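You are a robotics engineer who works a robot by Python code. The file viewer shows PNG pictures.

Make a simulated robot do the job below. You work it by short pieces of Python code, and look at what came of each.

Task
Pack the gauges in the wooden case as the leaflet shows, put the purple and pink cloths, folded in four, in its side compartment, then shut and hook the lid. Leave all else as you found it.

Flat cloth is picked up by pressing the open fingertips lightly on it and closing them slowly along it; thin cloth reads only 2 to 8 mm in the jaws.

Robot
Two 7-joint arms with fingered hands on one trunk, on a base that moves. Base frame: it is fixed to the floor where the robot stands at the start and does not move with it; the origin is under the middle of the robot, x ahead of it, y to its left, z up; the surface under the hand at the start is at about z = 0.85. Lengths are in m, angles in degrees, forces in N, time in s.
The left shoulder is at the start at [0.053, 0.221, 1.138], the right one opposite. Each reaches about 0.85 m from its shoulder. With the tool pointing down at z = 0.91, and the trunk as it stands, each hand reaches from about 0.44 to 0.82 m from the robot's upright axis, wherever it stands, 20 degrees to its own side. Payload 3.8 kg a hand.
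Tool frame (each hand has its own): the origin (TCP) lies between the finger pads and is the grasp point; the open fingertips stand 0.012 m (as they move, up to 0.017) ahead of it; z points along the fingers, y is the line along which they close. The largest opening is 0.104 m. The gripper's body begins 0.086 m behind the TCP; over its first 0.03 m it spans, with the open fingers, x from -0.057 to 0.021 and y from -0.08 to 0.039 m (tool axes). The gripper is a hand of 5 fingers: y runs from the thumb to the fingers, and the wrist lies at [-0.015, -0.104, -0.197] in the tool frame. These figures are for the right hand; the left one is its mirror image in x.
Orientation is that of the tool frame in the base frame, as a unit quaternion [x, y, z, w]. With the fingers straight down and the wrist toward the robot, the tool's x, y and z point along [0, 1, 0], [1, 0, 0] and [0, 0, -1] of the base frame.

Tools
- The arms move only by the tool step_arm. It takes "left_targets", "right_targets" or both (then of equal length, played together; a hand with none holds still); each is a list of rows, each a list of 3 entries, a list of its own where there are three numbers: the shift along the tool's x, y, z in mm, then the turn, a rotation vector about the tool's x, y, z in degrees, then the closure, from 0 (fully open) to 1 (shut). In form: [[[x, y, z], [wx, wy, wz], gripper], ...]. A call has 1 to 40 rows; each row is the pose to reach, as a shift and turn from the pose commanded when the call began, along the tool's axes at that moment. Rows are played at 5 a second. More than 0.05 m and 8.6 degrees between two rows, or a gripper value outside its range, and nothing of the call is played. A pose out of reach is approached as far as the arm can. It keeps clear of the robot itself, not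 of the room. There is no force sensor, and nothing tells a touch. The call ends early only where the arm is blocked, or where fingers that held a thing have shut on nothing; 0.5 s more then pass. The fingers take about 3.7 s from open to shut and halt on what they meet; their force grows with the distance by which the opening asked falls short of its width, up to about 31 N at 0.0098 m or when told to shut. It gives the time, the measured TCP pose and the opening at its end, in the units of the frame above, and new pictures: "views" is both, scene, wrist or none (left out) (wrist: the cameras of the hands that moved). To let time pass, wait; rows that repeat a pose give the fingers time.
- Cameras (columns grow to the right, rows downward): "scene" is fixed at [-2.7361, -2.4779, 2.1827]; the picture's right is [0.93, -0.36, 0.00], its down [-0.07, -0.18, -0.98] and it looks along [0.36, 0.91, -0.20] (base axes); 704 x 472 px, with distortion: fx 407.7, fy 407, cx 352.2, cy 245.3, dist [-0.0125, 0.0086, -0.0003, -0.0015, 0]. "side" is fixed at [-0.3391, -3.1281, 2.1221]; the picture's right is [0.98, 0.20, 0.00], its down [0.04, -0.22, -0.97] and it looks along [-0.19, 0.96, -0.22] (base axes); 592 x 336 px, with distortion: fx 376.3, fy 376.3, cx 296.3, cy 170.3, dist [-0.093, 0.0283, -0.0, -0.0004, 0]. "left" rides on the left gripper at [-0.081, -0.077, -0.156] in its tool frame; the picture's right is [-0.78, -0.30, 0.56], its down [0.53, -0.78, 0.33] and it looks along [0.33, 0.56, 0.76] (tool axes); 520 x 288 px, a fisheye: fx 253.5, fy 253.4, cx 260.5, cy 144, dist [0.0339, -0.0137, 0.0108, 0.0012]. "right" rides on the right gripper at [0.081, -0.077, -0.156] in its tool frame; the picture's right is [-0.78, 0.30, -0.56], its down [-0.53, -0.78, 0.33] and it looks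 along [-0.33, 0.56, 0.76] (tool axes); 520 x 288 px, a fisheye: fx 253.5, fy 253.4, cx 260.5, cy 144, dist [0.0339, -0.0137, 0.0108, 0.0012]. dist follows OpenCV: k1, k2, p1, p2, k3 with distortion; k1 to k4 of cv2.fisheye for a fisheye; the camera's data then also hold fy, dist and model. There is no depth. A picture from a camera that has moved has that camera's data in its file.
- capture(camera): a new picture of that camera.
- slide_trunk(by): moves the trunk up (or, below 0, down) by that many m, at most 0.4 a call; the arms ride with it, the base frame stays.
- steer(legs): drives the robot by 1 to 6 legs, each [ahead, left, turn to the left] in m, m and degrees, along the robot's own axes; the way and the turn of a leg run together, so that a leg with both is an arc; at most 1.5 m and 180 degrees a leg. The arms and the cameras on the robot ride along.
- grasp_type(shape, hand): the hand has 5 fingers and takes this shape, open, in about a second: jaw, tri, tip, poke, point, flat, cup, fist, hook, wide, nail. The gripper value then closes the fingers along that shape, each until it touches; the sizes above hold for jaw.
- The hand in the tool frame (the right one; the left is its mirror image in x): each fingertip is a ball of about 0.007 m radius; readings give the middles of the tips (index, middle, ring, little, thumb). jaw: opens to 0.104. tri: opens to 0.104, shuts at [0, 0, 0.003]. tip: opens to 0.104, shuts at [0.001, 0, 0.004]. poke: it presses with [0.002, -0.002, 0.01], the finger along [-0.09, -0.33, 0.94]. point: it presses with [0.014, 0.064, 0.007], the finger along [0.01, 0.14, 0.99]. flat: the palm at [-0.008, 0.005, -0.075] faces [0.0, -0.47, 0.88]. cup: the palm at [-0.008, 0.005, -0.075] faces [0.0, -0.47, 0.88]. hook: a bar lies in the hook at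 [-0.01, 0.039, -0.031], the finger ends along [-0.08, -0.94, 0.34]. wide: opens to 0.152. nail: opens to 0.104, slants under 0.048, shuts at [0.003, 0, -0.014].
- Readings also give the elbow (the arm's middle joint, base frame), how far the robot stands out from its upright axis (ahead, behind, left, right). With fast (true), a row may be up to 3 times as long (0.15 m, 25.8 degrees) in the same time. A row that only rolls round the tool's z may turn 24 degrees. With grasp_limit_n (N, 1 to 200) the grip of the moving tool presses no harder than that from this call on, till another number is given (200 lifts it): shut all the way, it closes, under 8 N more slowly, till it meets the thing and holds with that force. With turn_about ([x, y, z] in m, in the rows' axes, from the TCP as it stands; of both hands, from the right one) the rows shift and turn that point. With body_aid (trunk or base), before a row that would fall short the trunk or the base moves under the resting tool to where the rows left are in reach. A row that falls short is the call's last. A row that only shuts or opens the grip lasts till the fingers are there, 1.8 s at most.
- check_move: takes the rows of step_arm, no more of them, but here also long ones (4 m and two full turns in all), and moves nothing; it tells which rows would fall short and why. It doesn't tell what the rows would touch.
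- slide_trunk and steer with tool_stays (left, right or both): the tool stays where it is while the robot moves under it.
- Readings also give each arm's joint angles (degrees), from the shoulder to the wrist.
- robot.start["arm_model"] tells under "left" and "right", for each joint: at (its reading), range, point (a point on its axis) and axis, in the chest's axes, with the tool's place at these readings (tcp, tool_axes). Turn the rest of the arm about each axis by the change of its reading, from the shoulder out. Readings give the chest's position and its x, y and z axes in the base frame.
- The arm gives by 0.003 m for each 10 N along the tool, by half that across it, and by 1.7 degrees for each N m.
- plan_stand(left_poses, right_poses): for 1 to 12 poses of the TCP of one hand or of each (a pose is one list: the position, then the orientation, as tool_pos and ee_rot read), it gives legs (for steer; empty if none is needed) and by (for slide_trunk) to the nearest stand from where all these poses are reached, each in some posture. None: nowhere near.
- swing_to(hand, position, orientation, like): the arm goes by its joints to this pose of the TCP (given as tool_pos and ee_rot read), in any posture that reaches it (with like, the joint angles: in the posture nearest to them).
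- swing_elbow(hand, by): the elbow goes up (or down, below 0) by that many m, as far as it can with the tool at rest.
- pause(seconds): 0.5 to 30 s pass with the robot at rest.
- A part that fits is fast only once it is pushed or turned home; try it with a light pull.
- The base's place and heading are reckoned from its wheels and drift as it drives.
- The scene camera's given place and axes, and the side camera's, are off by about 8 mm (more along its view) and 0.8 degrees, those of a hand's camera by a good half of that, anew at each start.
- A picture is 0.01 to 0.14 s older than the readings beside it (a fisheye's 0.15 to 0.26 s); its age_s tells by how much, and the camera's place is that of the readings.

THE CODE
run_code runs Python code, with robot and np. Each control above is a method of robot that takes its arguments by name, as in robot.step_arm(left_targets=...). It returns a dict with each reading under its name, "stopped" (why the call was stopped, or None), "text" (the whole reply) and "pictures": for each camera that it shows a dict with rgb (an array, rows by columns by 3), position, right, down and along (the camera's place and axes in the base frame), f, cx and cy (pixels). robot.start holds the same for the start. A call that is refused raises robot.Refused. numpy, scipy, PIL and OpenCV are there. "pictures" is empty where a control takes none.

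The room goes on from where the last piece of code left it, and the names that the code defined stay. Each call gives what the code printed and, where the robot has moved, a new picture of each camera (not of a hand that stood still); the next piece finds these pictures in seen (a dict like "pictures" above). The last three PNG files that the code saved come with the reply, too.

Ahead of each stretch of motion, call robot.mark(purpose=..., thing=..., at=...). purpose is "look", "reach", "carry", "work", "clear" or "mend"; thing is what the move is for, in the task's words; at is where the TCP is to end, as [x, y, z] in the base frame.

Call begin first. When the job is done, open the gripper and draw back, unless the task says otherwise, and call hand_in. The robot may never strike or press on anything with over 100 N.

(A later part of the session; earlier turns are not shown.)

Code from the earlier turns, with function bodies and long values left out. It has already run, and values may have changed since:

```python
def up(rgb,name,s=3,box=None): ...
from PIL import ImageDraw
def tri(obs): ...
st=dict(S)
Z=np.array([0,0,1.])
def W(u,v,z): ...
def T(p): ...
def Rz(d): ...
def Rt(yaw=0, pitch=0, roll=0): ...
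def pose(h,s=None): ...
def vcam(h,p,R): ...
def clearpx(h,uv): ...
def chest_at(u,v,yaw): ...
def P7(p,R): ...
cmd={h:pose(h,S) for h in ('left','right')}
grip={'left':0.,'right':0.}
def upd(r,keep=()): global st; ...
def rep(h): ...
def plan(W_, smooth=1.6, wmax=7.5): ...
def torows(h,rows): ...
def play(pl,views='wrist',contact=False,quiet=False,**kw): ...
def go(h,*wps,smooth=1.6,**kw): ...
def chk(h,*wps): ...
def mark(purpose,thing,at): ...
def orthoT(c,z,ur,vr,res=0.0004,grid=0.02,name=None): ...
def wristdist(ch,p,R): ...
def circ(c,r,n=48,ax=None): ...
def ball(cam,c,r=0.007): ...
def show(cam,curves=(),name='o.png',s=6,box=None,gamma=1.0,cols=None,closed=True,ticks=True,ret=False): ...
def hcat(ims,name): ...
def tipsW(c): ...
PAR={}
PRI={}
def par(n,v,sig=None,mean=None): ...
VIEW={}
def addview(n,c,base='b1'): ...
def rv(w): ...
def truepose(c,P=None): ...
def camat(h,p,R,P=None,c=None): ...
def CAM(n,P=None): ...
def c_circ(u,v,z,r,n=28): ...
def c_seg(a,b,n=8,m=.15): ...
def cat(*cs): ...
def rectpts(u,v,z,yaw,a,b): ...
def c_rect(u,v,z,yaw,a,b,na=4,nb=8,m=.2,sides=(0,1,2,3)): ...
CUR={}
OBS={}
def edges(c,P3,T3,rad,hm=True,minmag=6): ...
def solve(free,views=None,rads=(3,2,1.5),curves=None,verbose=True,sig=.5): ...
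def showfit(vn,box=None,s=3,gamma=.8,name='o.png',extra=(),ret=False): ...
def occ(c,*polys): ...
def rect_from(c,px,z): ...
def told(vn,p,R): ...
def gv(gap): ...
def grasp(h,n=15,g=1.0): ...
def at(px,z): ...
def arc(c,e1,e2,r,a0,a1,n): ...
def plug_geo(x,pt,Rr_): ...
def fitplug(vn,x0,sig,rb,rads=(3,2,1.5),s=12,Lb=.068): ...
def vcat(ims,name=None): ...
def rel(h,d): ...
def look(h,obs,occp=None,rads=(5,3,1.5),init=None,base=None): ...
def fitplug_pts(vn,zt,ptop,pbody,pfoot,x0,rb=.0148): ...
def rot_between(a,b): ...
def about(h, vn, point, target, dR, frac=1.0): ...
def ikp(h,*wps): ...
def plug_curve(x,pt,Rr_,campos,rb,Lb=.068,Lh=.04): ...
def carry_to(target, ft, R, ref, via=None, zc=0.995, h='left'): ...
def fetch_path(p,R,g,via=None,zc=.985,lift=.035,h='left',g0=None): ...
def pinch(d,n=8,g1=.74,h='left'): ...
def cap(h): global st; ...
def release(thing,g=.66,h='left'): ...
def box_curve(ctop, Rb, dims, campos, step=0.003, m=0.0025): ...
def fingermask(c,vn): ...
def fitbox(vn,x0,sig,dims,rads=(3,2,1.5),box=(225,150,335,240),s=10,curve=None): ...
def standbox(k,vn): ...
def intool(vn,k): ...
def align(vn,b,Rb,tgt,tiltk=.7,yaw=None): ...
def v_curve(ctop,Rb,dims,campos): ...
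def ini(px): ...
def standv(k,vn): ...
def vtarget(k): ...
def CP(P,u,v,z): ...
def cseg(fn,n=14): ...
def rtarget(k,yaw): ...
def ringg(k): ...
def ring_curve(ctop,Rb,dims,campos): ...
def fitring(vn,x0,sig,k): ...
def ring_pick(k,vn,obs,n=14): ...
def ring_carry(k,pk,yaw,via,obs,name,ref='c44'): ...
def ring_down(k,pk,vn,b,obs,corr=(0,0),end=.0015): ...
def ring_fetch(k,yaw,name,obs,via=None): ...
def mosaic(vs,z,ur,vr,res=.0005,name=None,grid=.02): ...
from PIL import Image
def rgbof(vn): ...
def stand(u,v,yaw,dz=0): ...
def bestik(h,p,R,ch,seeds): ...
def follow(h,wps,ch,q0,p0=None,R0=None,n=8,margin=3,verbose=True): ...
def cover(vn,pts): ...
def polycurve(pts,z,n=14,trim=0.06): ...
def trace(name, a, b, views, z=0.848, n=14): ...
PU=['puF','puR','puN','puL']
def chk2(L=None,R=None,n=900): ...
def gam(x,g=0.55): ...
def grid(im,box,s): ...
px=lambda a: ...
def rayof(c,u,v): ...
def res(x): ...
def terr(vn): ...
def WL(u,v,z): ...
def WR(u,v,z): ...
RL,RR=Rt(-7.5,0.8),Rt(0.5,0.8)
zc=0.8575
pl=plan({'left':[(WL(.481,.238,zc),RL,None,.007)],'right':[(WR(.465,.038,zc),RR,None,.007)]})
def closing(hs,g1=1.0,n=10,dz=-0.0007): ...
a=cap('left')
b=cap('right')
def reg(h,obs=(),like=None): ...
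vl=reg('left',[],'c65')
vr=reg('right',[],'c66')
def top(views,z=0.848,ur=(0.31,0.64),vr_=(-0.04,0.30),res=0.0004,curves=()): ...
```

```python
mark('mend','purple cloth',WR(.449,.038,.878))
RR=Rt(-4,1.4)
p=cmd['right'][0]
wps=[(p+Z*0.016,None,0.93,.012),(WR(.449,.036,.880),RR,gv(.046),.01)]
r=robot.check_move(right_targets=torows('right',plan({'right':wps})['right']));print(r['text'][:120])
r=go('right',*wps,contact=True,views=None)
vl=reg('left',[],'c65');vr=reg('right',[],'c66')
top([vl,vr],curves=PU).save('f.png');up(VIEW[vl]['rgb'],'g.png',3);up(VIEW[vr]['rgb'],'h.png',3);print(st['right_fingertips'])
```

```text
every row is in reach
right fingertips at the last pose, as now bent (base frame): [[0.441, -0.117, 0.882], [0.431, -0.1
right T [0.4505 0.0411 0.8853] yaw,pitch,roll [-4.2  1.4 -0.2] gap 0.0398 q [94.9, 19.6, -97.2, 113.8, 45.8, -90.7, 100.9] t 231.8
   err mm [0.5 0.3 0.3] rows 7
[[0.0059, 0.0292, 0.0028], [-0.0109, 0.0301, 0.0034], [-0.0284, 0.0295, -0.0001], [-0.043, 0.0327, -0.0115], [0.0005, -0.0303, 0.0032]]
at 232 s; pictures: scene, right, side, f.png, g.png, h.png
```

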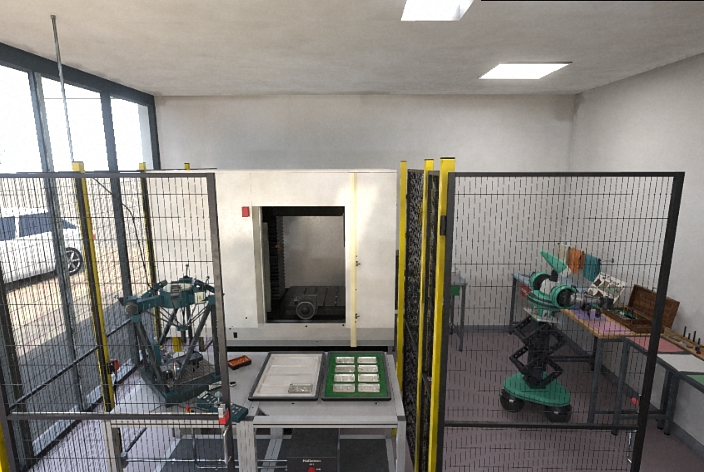

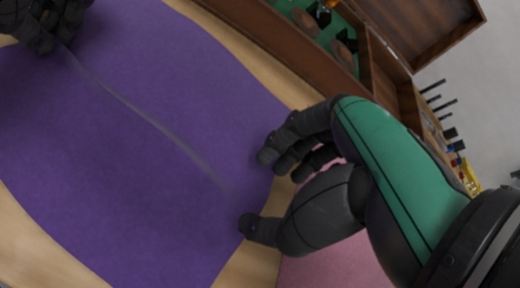

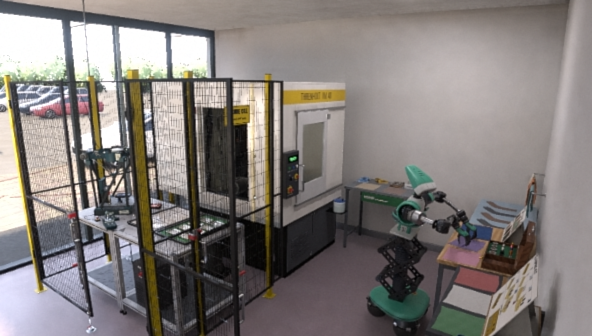

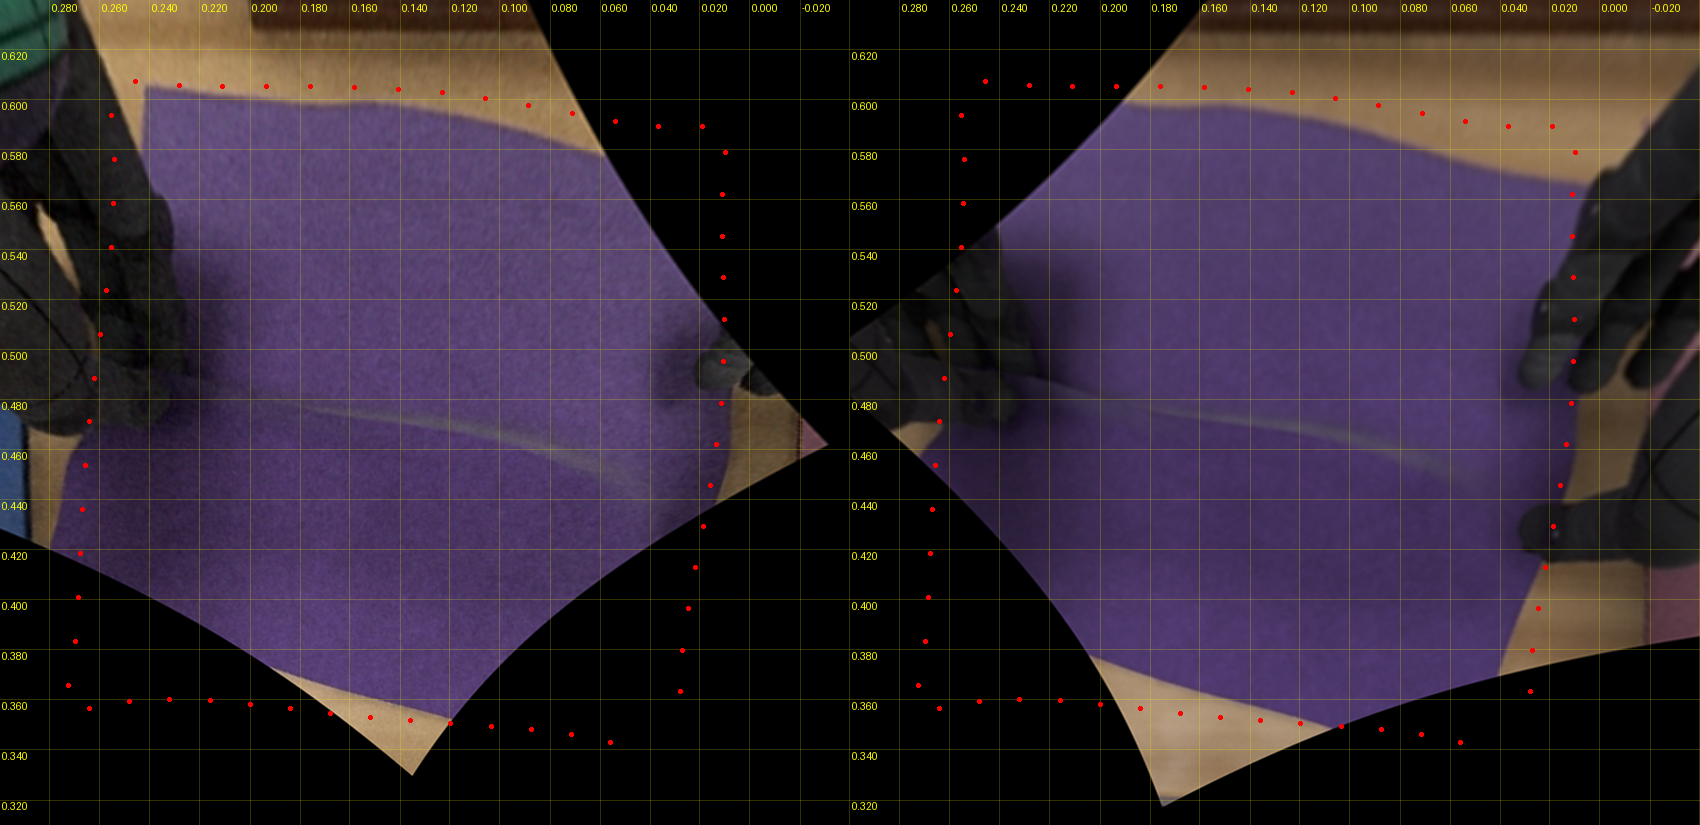

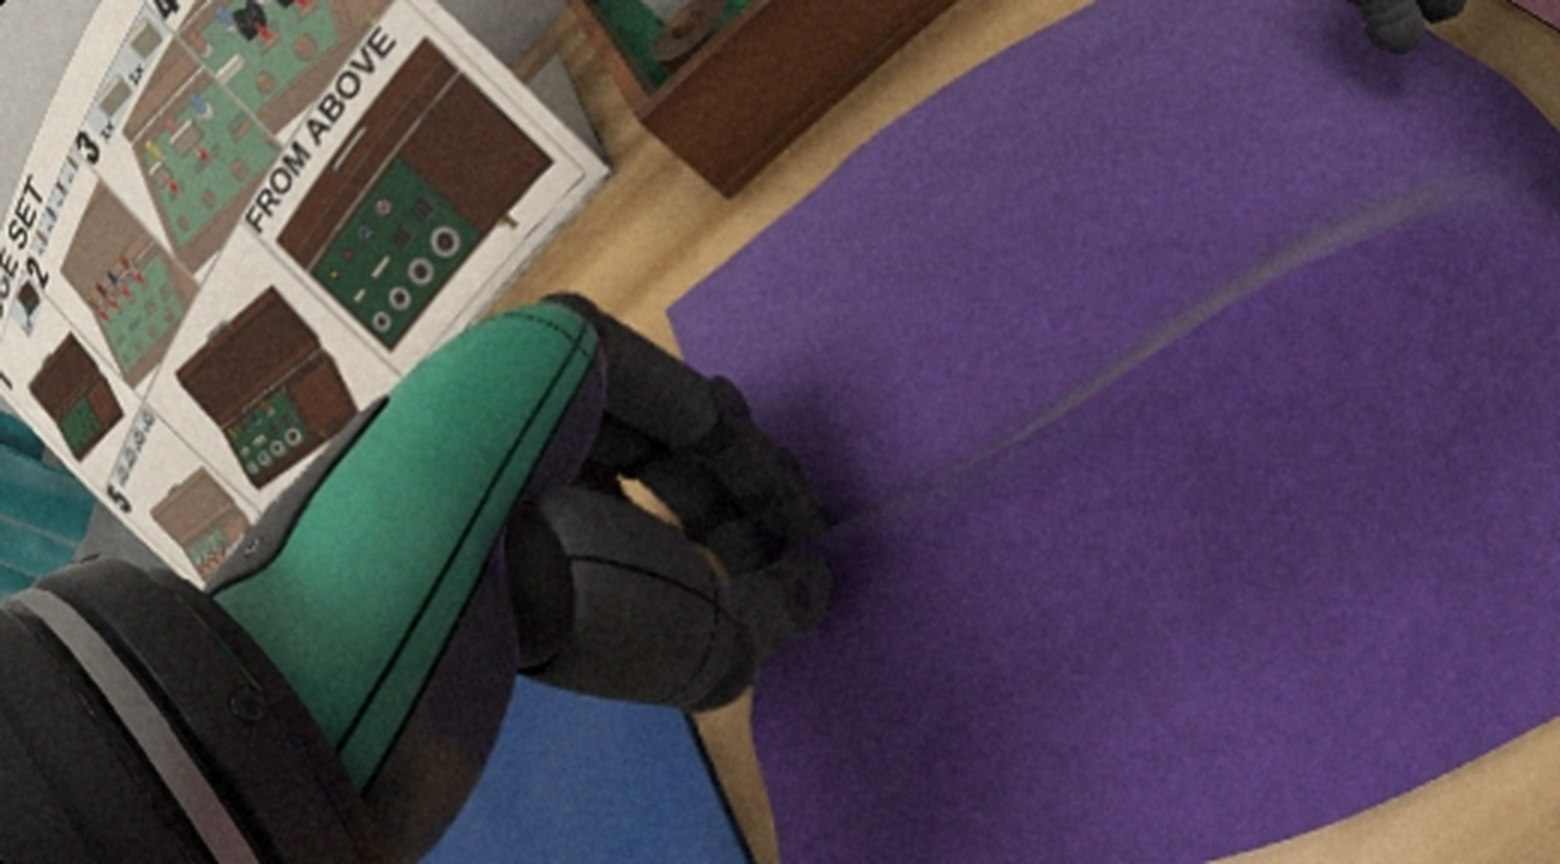

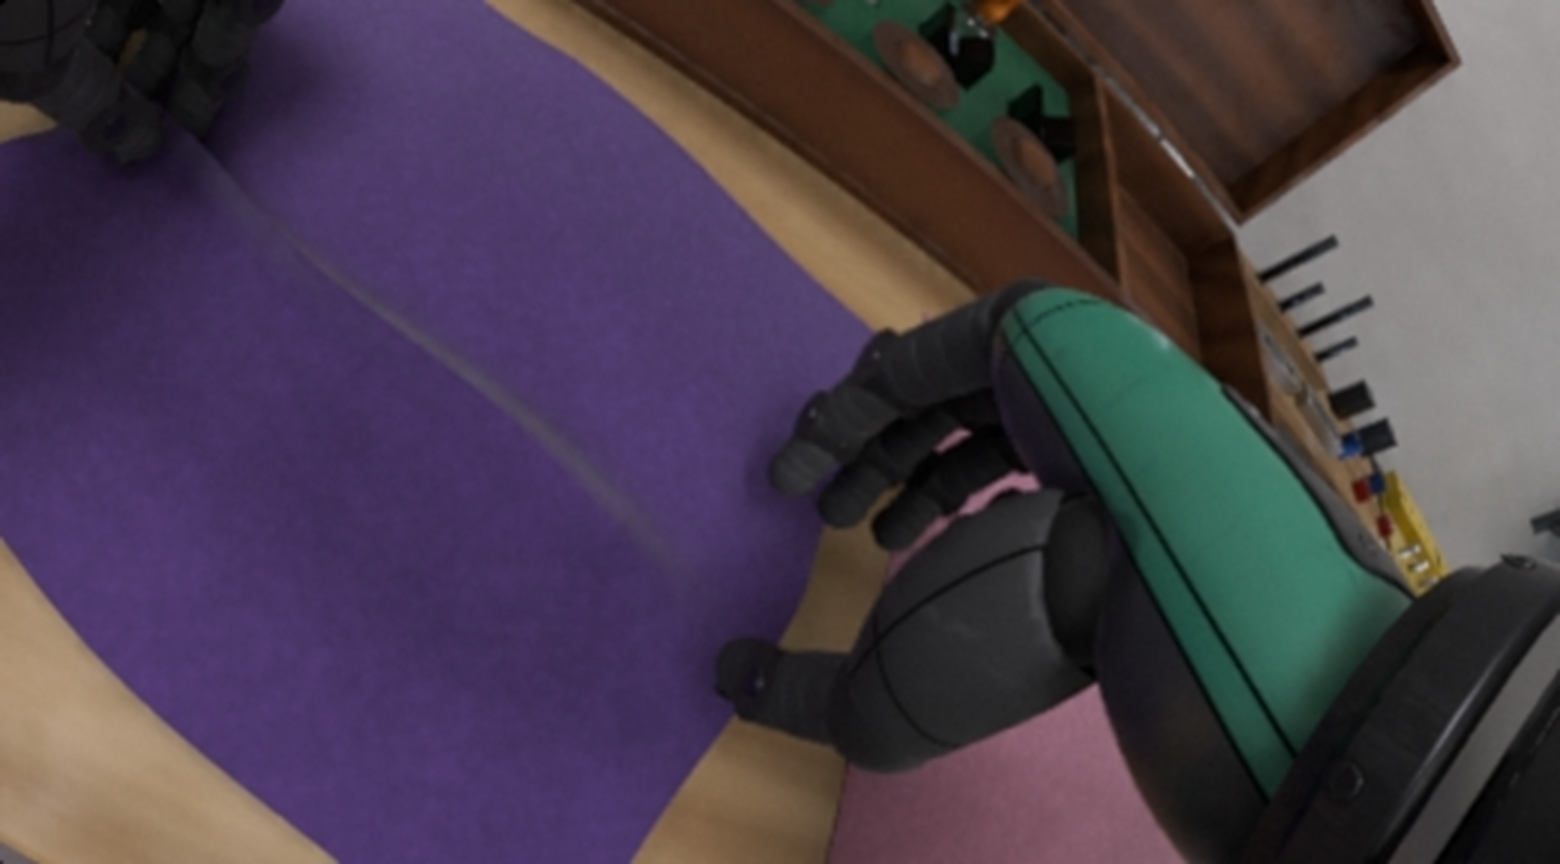

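```python
mark('mend','purple cloth',WR(.443,.039,.856))
r=go('right',(WR(.443,.039,.8557),RR,None,.008),contact=True,views=None)
print(st['right_fingertips'],st['right_ee_rot'])
```

```text
right T [0.4444 0.0448 0.8638] yaw,pitch,roll [-4.1  1.3 -0.1] gap 0.0455 q [92.6, 18.7, -99.0, 113.3, 43.0, -90.1, 102.5] t 233.4
   err mm [0.4 1.  3.1] rows 5
[[0.0064, 0.0305, 0.0042], [-0.0112, 0.0311, 0.0047], [-0.028, 0.0307, -0.0006], [-0.0434, 0.0329, -0.012], [-0.0006, -0.0301, 0.0034]] [0.844, 0.537, 0.005, 0.01]
at 233 s; pictures: scene, right, side
```

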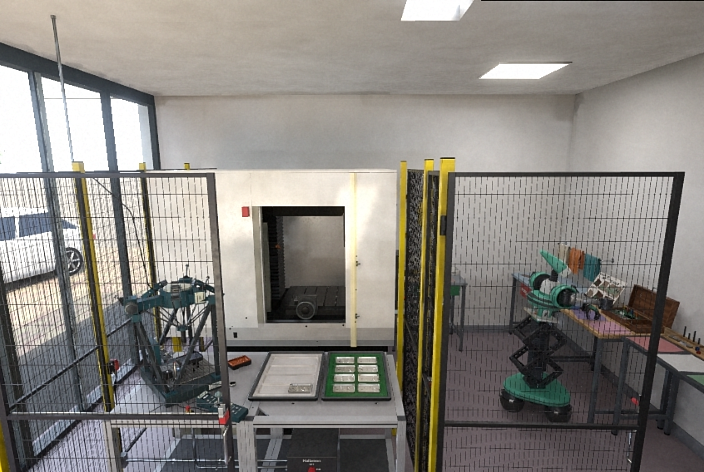

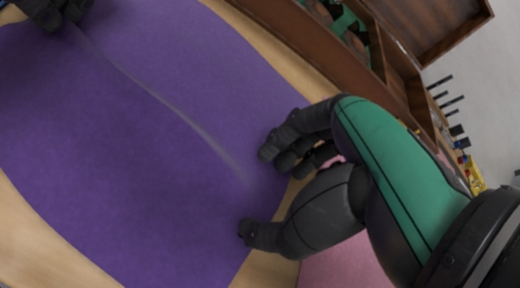

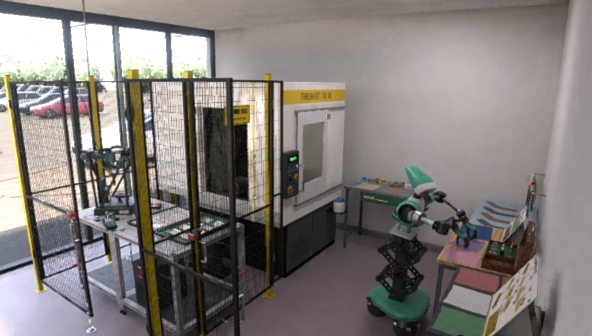

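```python
r=play(closing(['right'],n=8,dz=0),contact=True,views=None,grasp_limit_n=20)
print(st['right_fingertips'])
vl=reg('left',[],'c65');vr=reg('right',[],'c66')
top([vl,vr],curves=PU).save('f.png');up(VIEW[vl]['rgb'],'g.png',3);up(VIEW[vr]['rgb'],'h.png',3)
```

```text
right T [0.4441 0.0442 0.8627] yaw,pitch,roll [-4.2  1.4 -0.1] gap 0.0086 q [92.5, 18.7, -99.2, 113.5, 42.7, -90.1, 102.7] t 235.7
   err mm [0.1 0.4 2. ] rows 8
[[0.0066, 0.0113, 0.0035], [-0.0111, 0.0098, 0.0024], [-0.0269, 0.0066, -0.0006], [-0.0433, 0.0091, -0.0116], [0.0014, -0.0022, -0.0016]]
at 236 s; pictures: scene, right, side, f.png, g.png, h.png
```

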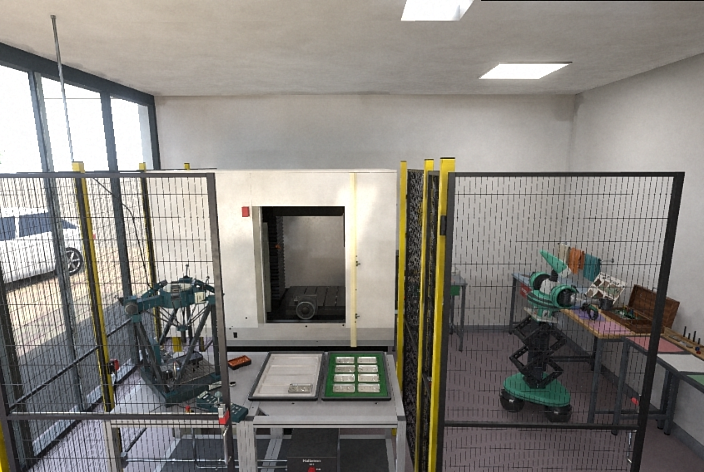

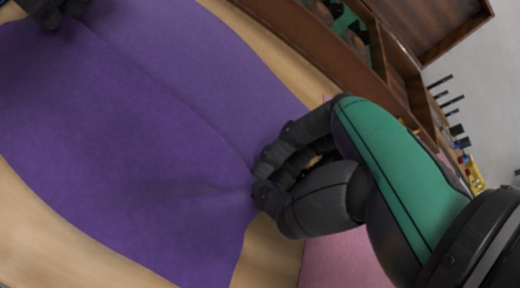

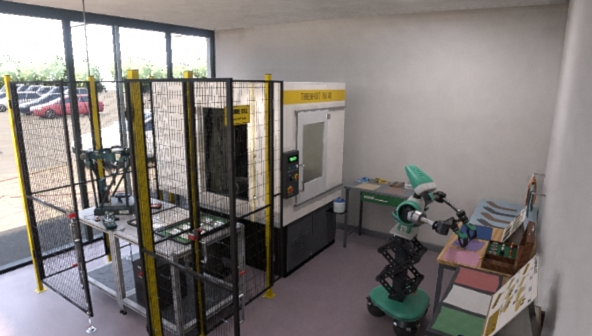

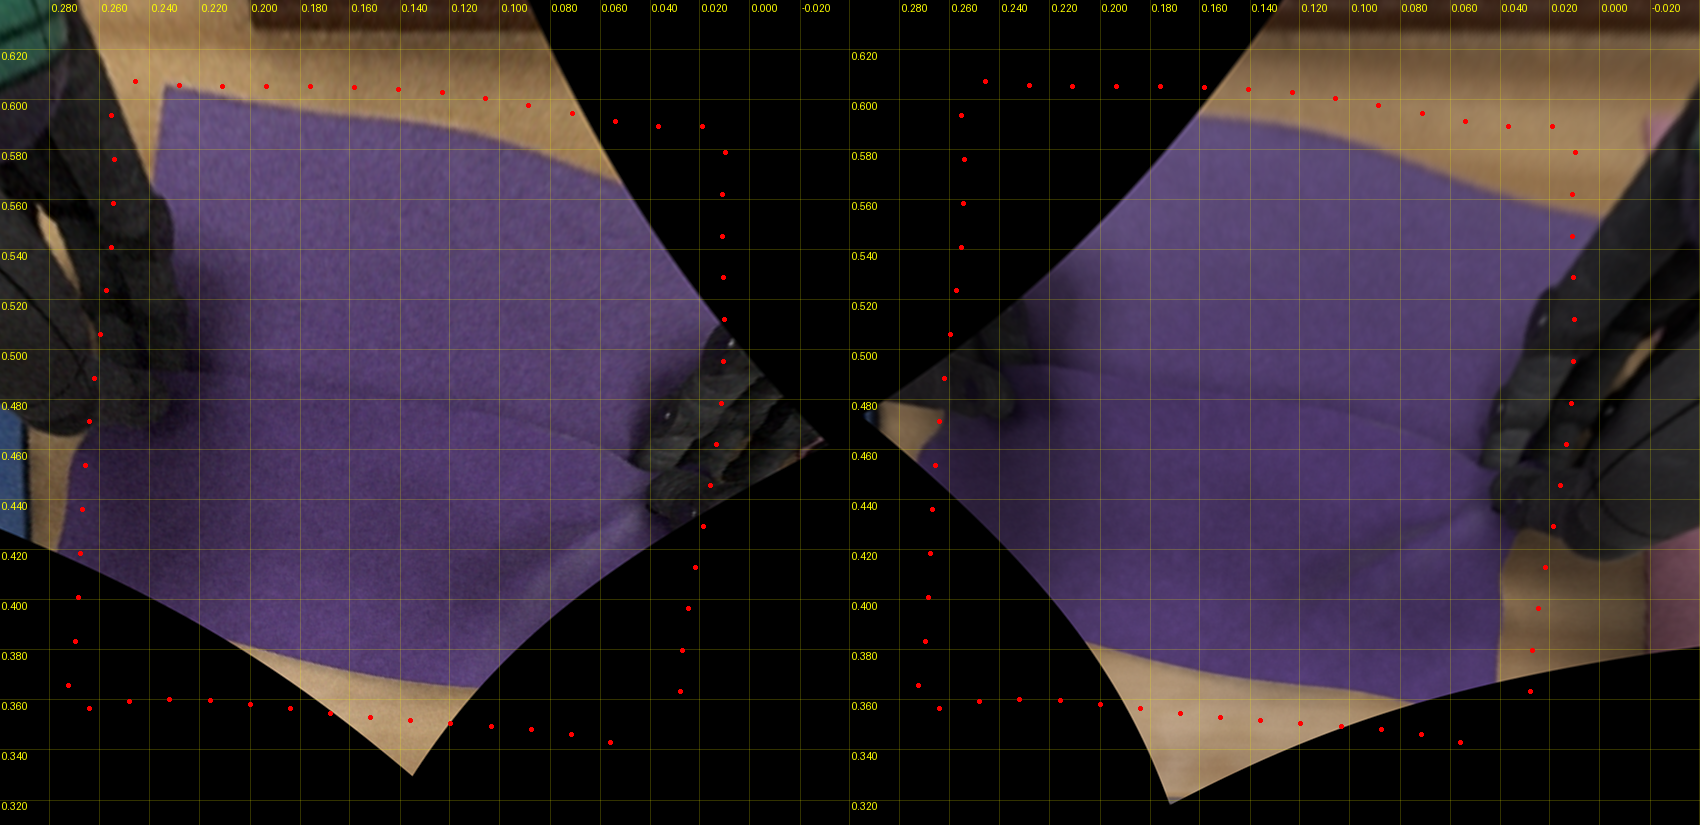

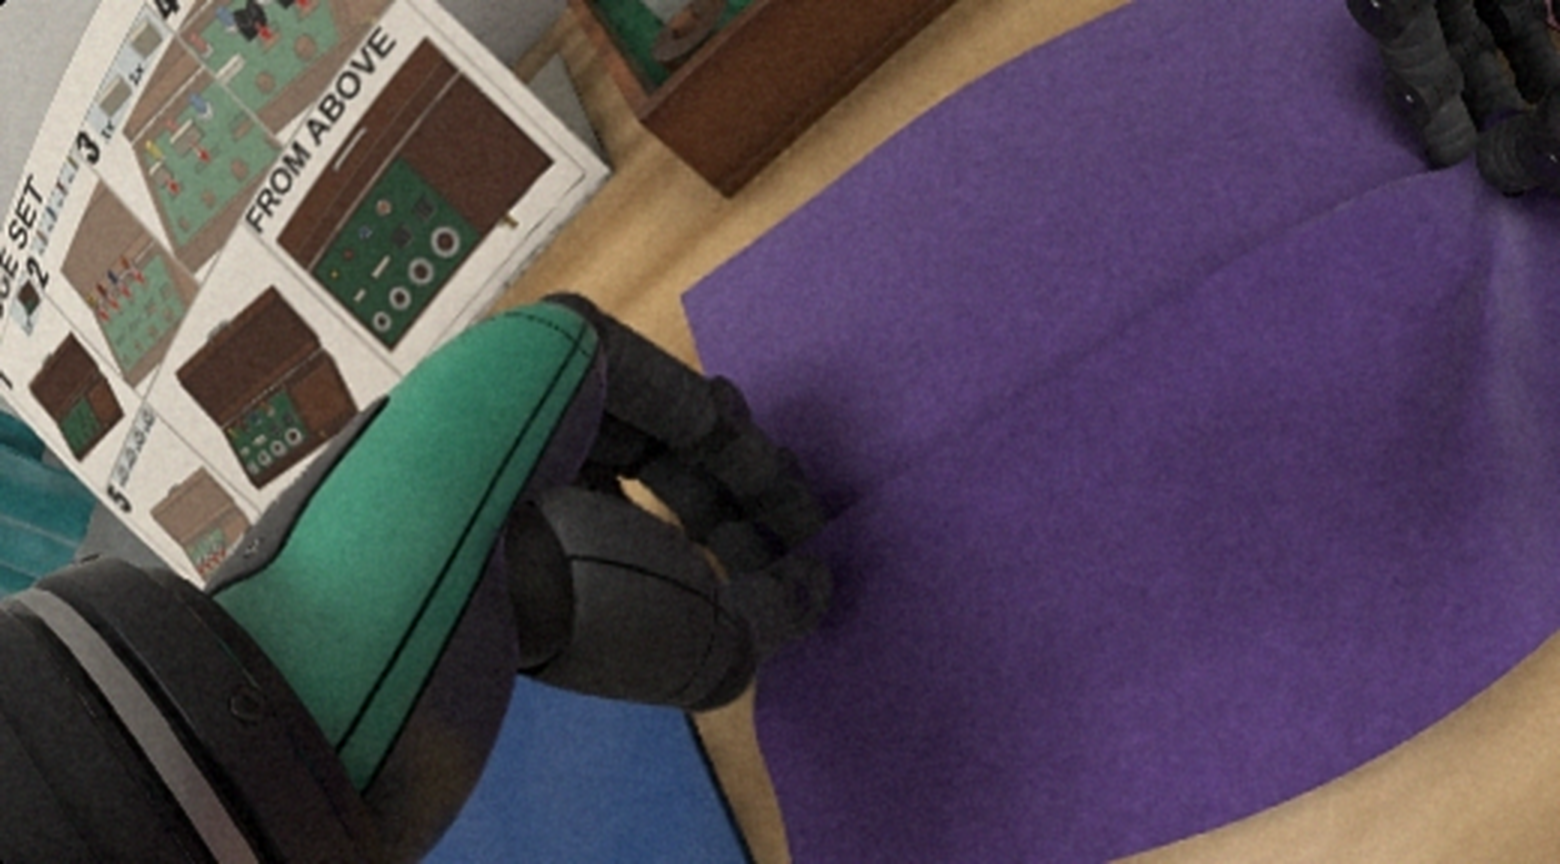

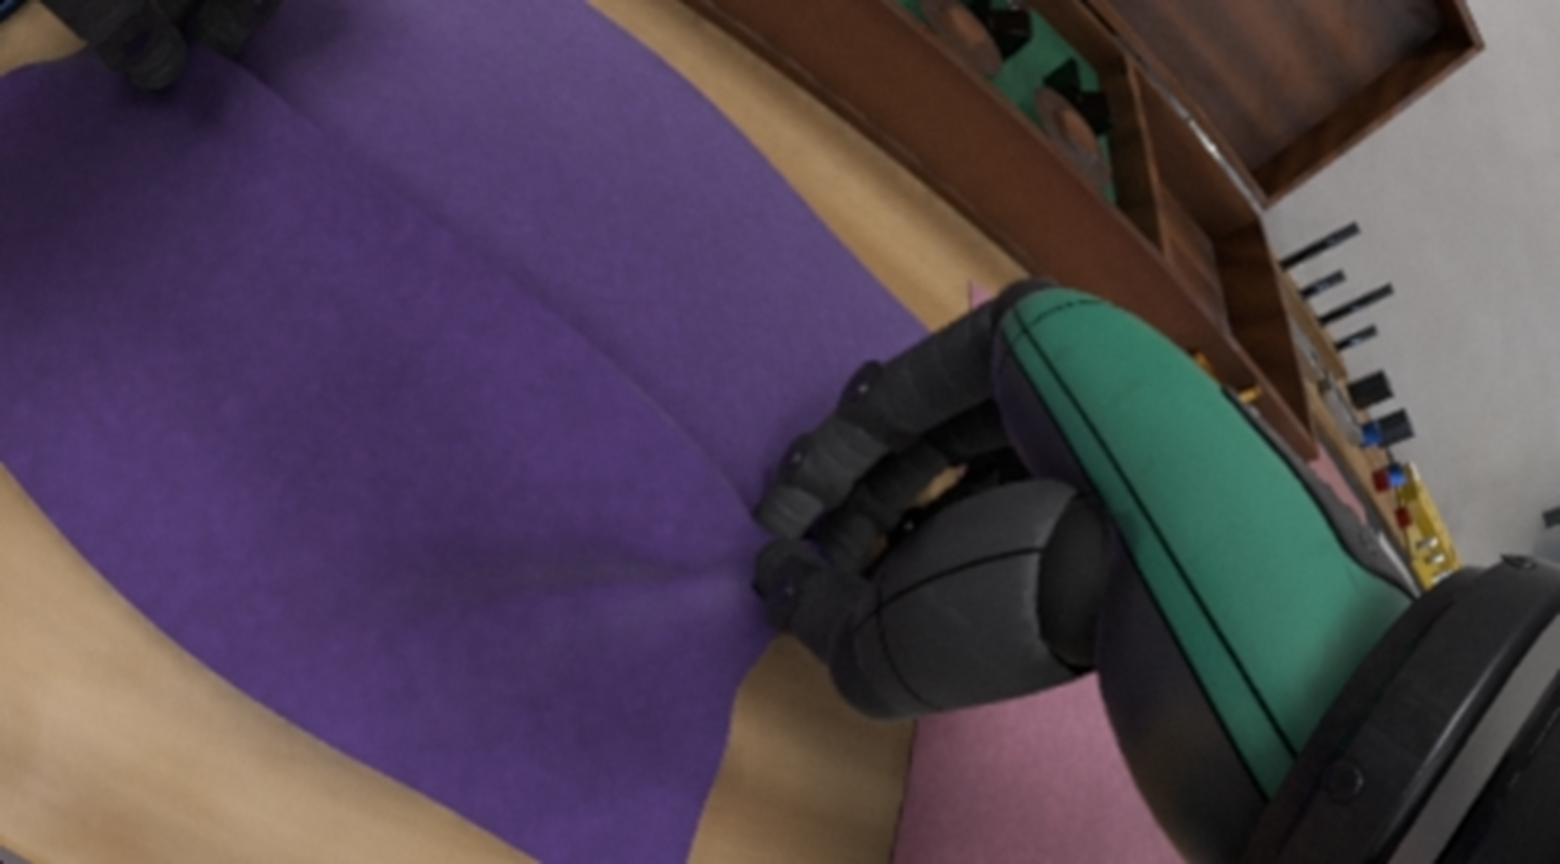

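```python
RL,RR=Rt(-4,0),Rt(3,0)
mark('work','purple cloth',WL(.43,.24,1.0))
pl=plan({'left':[(WL(.478,.238,.885),None,None,.012),(WL(.432,.240,1.0),RL,None,.02)],'right':[(WR(.444,.039,.885),None,None,.012),(WR(.428,.039,1.0),RR,None,.02)]})
r=robot.check_move(left_targets=torows('left',pl['left']),right_targets=torows('right',pl['right']));print(r['text'][:100])
if 'every row' in r['text']:
    r=play(pl,contact=True,views=None)
    vl=reg('left',[],'c62');vr=reg('right',[],'c63')
    up(VIEW[vl]['rgb'],'g.png',3);up(VIEW[vr]['rgb'],'h.png',3)
    sd=robot.capture(camera='side')['pictures']['side'];sc=robot.capture(camera='scene')['pictures']['scene']
    a=Image.fromarray(sd['rgb'][180:280,410:530]).resize((840,700),Image.BICUBIC);b=Image.fromarray(sc['rgb'][260:360,560:680]).resize((840,700),Image.BICUBIC)
    Image.fromarray(np.hstack([np.array(a),np.array(b)])).save('f.png')
```

```text
every row is in reach
left fingertips at the last pose, as now bent (base frame): [[0.495, 0.059, 0.
left T [0.4312 0.2404 1.0013] yaw,pitch,roll [-4.2  0.1  0.1] gap 0.0027 q [90.3, 83.7, -69.3, 137.3, 70.1, -75.2, 51.4] t 238.3
   err mm [-0.5  1.2  0.3] rows 11
right T [0.4284 0.0443 1.0054] yaw,pitch,roll [ 2.4  0.3 -0.1] gap 0.0034 q [104.5, 21.8, -84.2, 118.2, 61.4, -96.3, 90.9] t 238.3
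   err mm [-0.6  0.5  0.4] rows 11
at 239 s; pictures: scene, right, left, side, g.png, h.png, f.png
```

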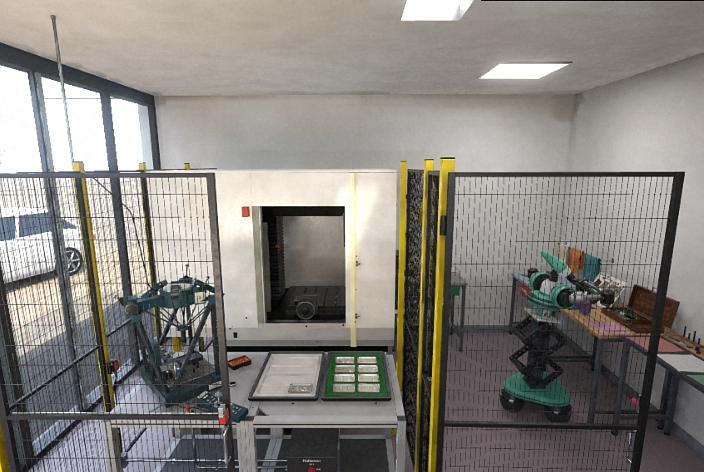

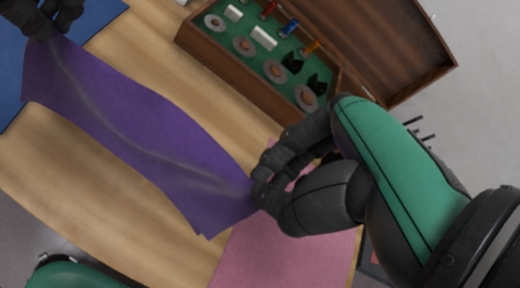

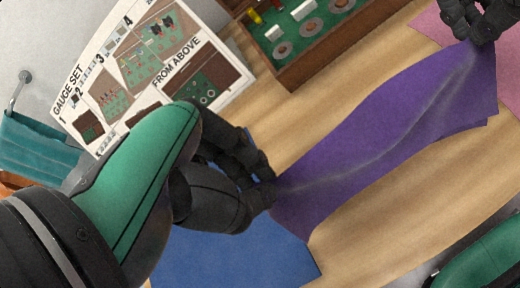

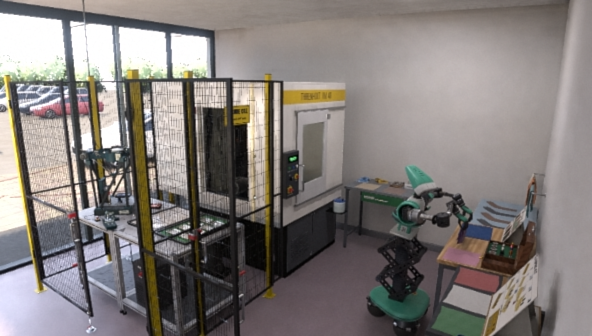

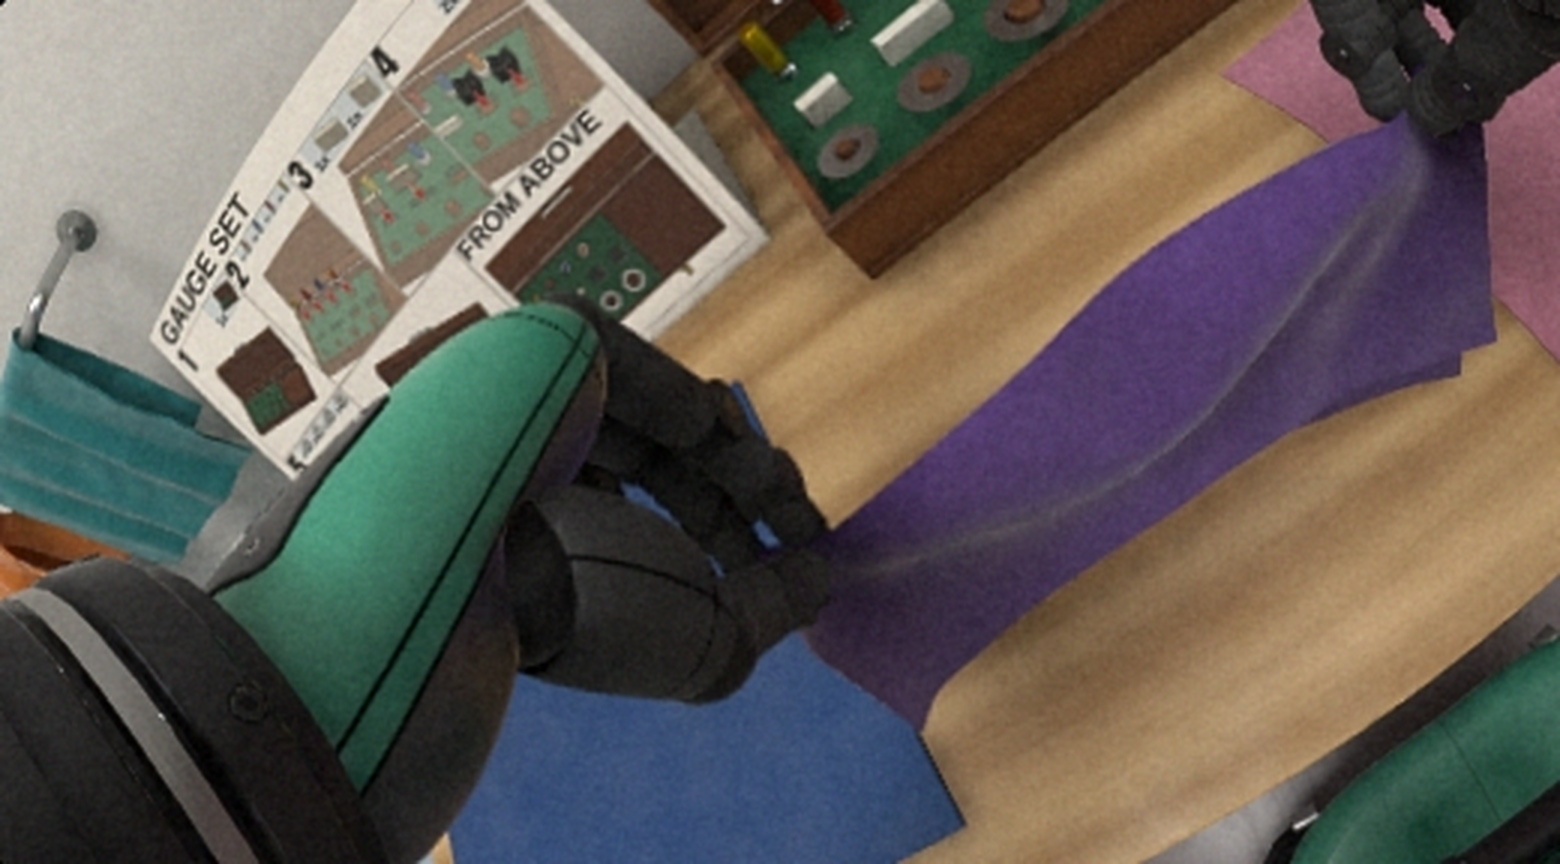

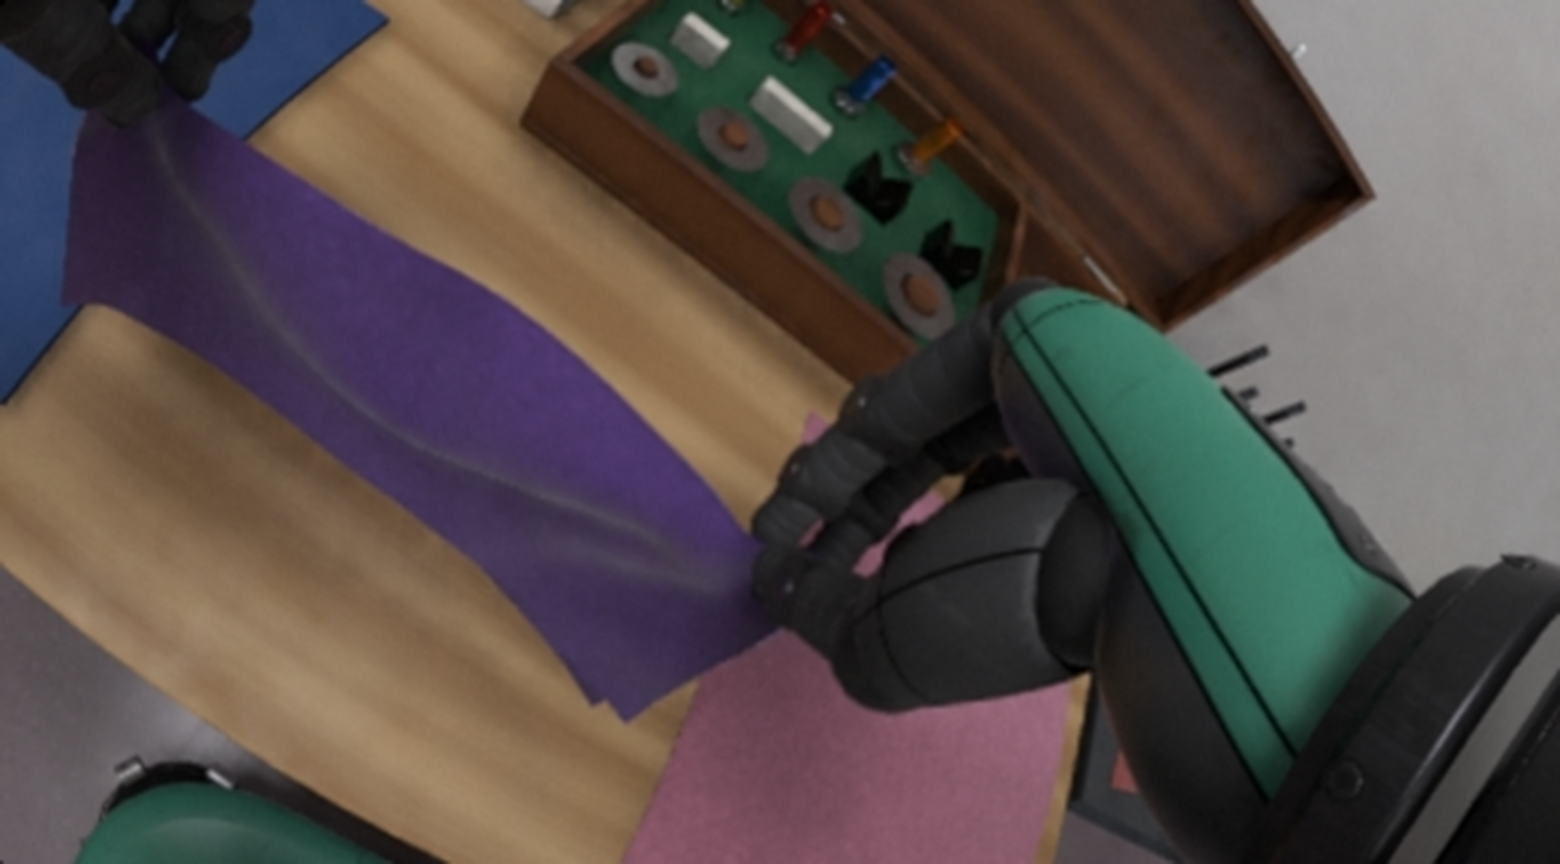

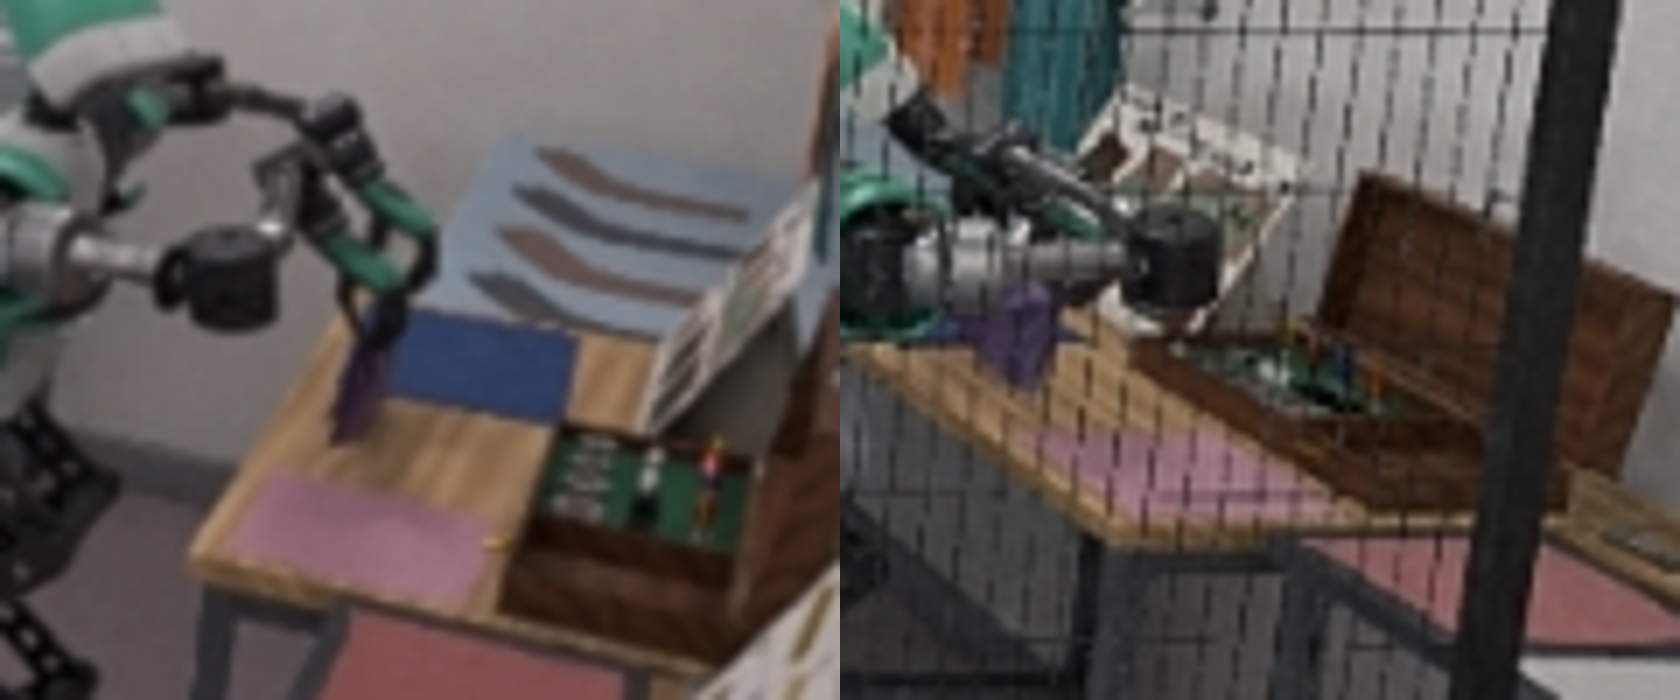

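```python
OBS[vl]=['wFo','wFi','wLi','wLo','gB'];OBS[vr]=['wFo','wFi','wLi','wLo','gB','dL','dR'];solve(['v'+vl],[vl]);solve(['v'+vr],[vr])
def tr2(a,b,s=3,va=None,vb=None):
    o=tri([(CAM(va or vl),a[0]/s-.5,a[1]/s-.5),(CAM(vb or vr),b[0]/s-.5,b[1]/s-.5)]);return o
for a,b in (((1495,340),(627,720)),((1461,373),(593,705)),((925,735),(63,302))):
    o=tr2(a,b);print(o if not isinstance(o,tuple) else (T(o[0]).round(4),o[1:]))
```

```text
c73 50 mad px 0.17 pose err mm/deg [-0.1 -0.1 -0.3] [ 0.06 -0.11 -0.06]
c74 53 mad px 0.17 pose err mm/deg [ 1.  -4.1 -4.6] [ 0.51  0.27 -0.94]
(array([0.3888, 0.0321, 0.9166]), ([array([-0.5, -0.6]), array([-0.4,  0.7])],))
(array([0.3936, 0.0349, 0.8865]), ([array([-0.2, -0.3]), array([-0.2,  0.4])],))
(array([0.3985, 0.263 , 0.9059]), ([array([-0.9, -1.9]), array([-1.5,  1.8])],))
at 239 s; pictures: none, as the robot has not moved
```

```python
EL=np.array([-0.0005,0.0005,-0.0007]);ER=np.array([-0.001,-0.004,-0.005])
mark('work','purple cloth',WL(.56,.241,.869))
def laydown(vL,vR,u0=.43,u1=.56,yl=-4,yr=3):
    path=[(u0+.018,.972,0),(u0+.062,.925,-4),(u0+.105,.888,-9),(u1,.869,-12)]
    return plan({'left':[(WL(u,vL,z),Rt(yl,p),None,.016) for u,z,p in path],'right':[(WR(u,vR,z),Rt(yr,p),None,.016) for u,z,p in path]})
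pl=laydown(.241,.038)
r=robot.check_move(left_targets=torows('left',pl['left']),right_targets=torows('right',pl['right']));print(r['text'][:100])
if 'every row' in r['text']:
    r=play(pl,contact=True,views=None)
    vl=reg('left',[],'c65');vr=reg('right',[],'c66')
    up(VIEW[vl]['rgb'],'g.png',3);up(VIEW[vr]['rgb'],'h.png',3);top([vl,vr],z=0.85).save('f.png')
```

```text
every row is in reach
left fingertips at the last pose, as now bent (base frame): [[0.616, 0.015, 0.
left T [0.561  0.2413 0.8702] yaw,pitch,roll [ -4.1 -11.9  -0.1] gap 0.0025 q [84.3, 57.4, -81.3, 98.2, 66.4, -67.9, 39.6] t 243.1
   err mm [0.5 0.8 0.5] rows 14
right T [0.5612 0.0421 0.8754] yaw,pitch,roll [  2.6 -11.7  -0.1] gap 0.0034 q [93.0, 14.1, -91.4, 80.8, 61.8, -76.1, 67.9] t 243.1
   err mm [0.2 0.1 1.4] rows 14
at 244 s; pictures: scene, right, left, side, g.png, h.png, f.png
```

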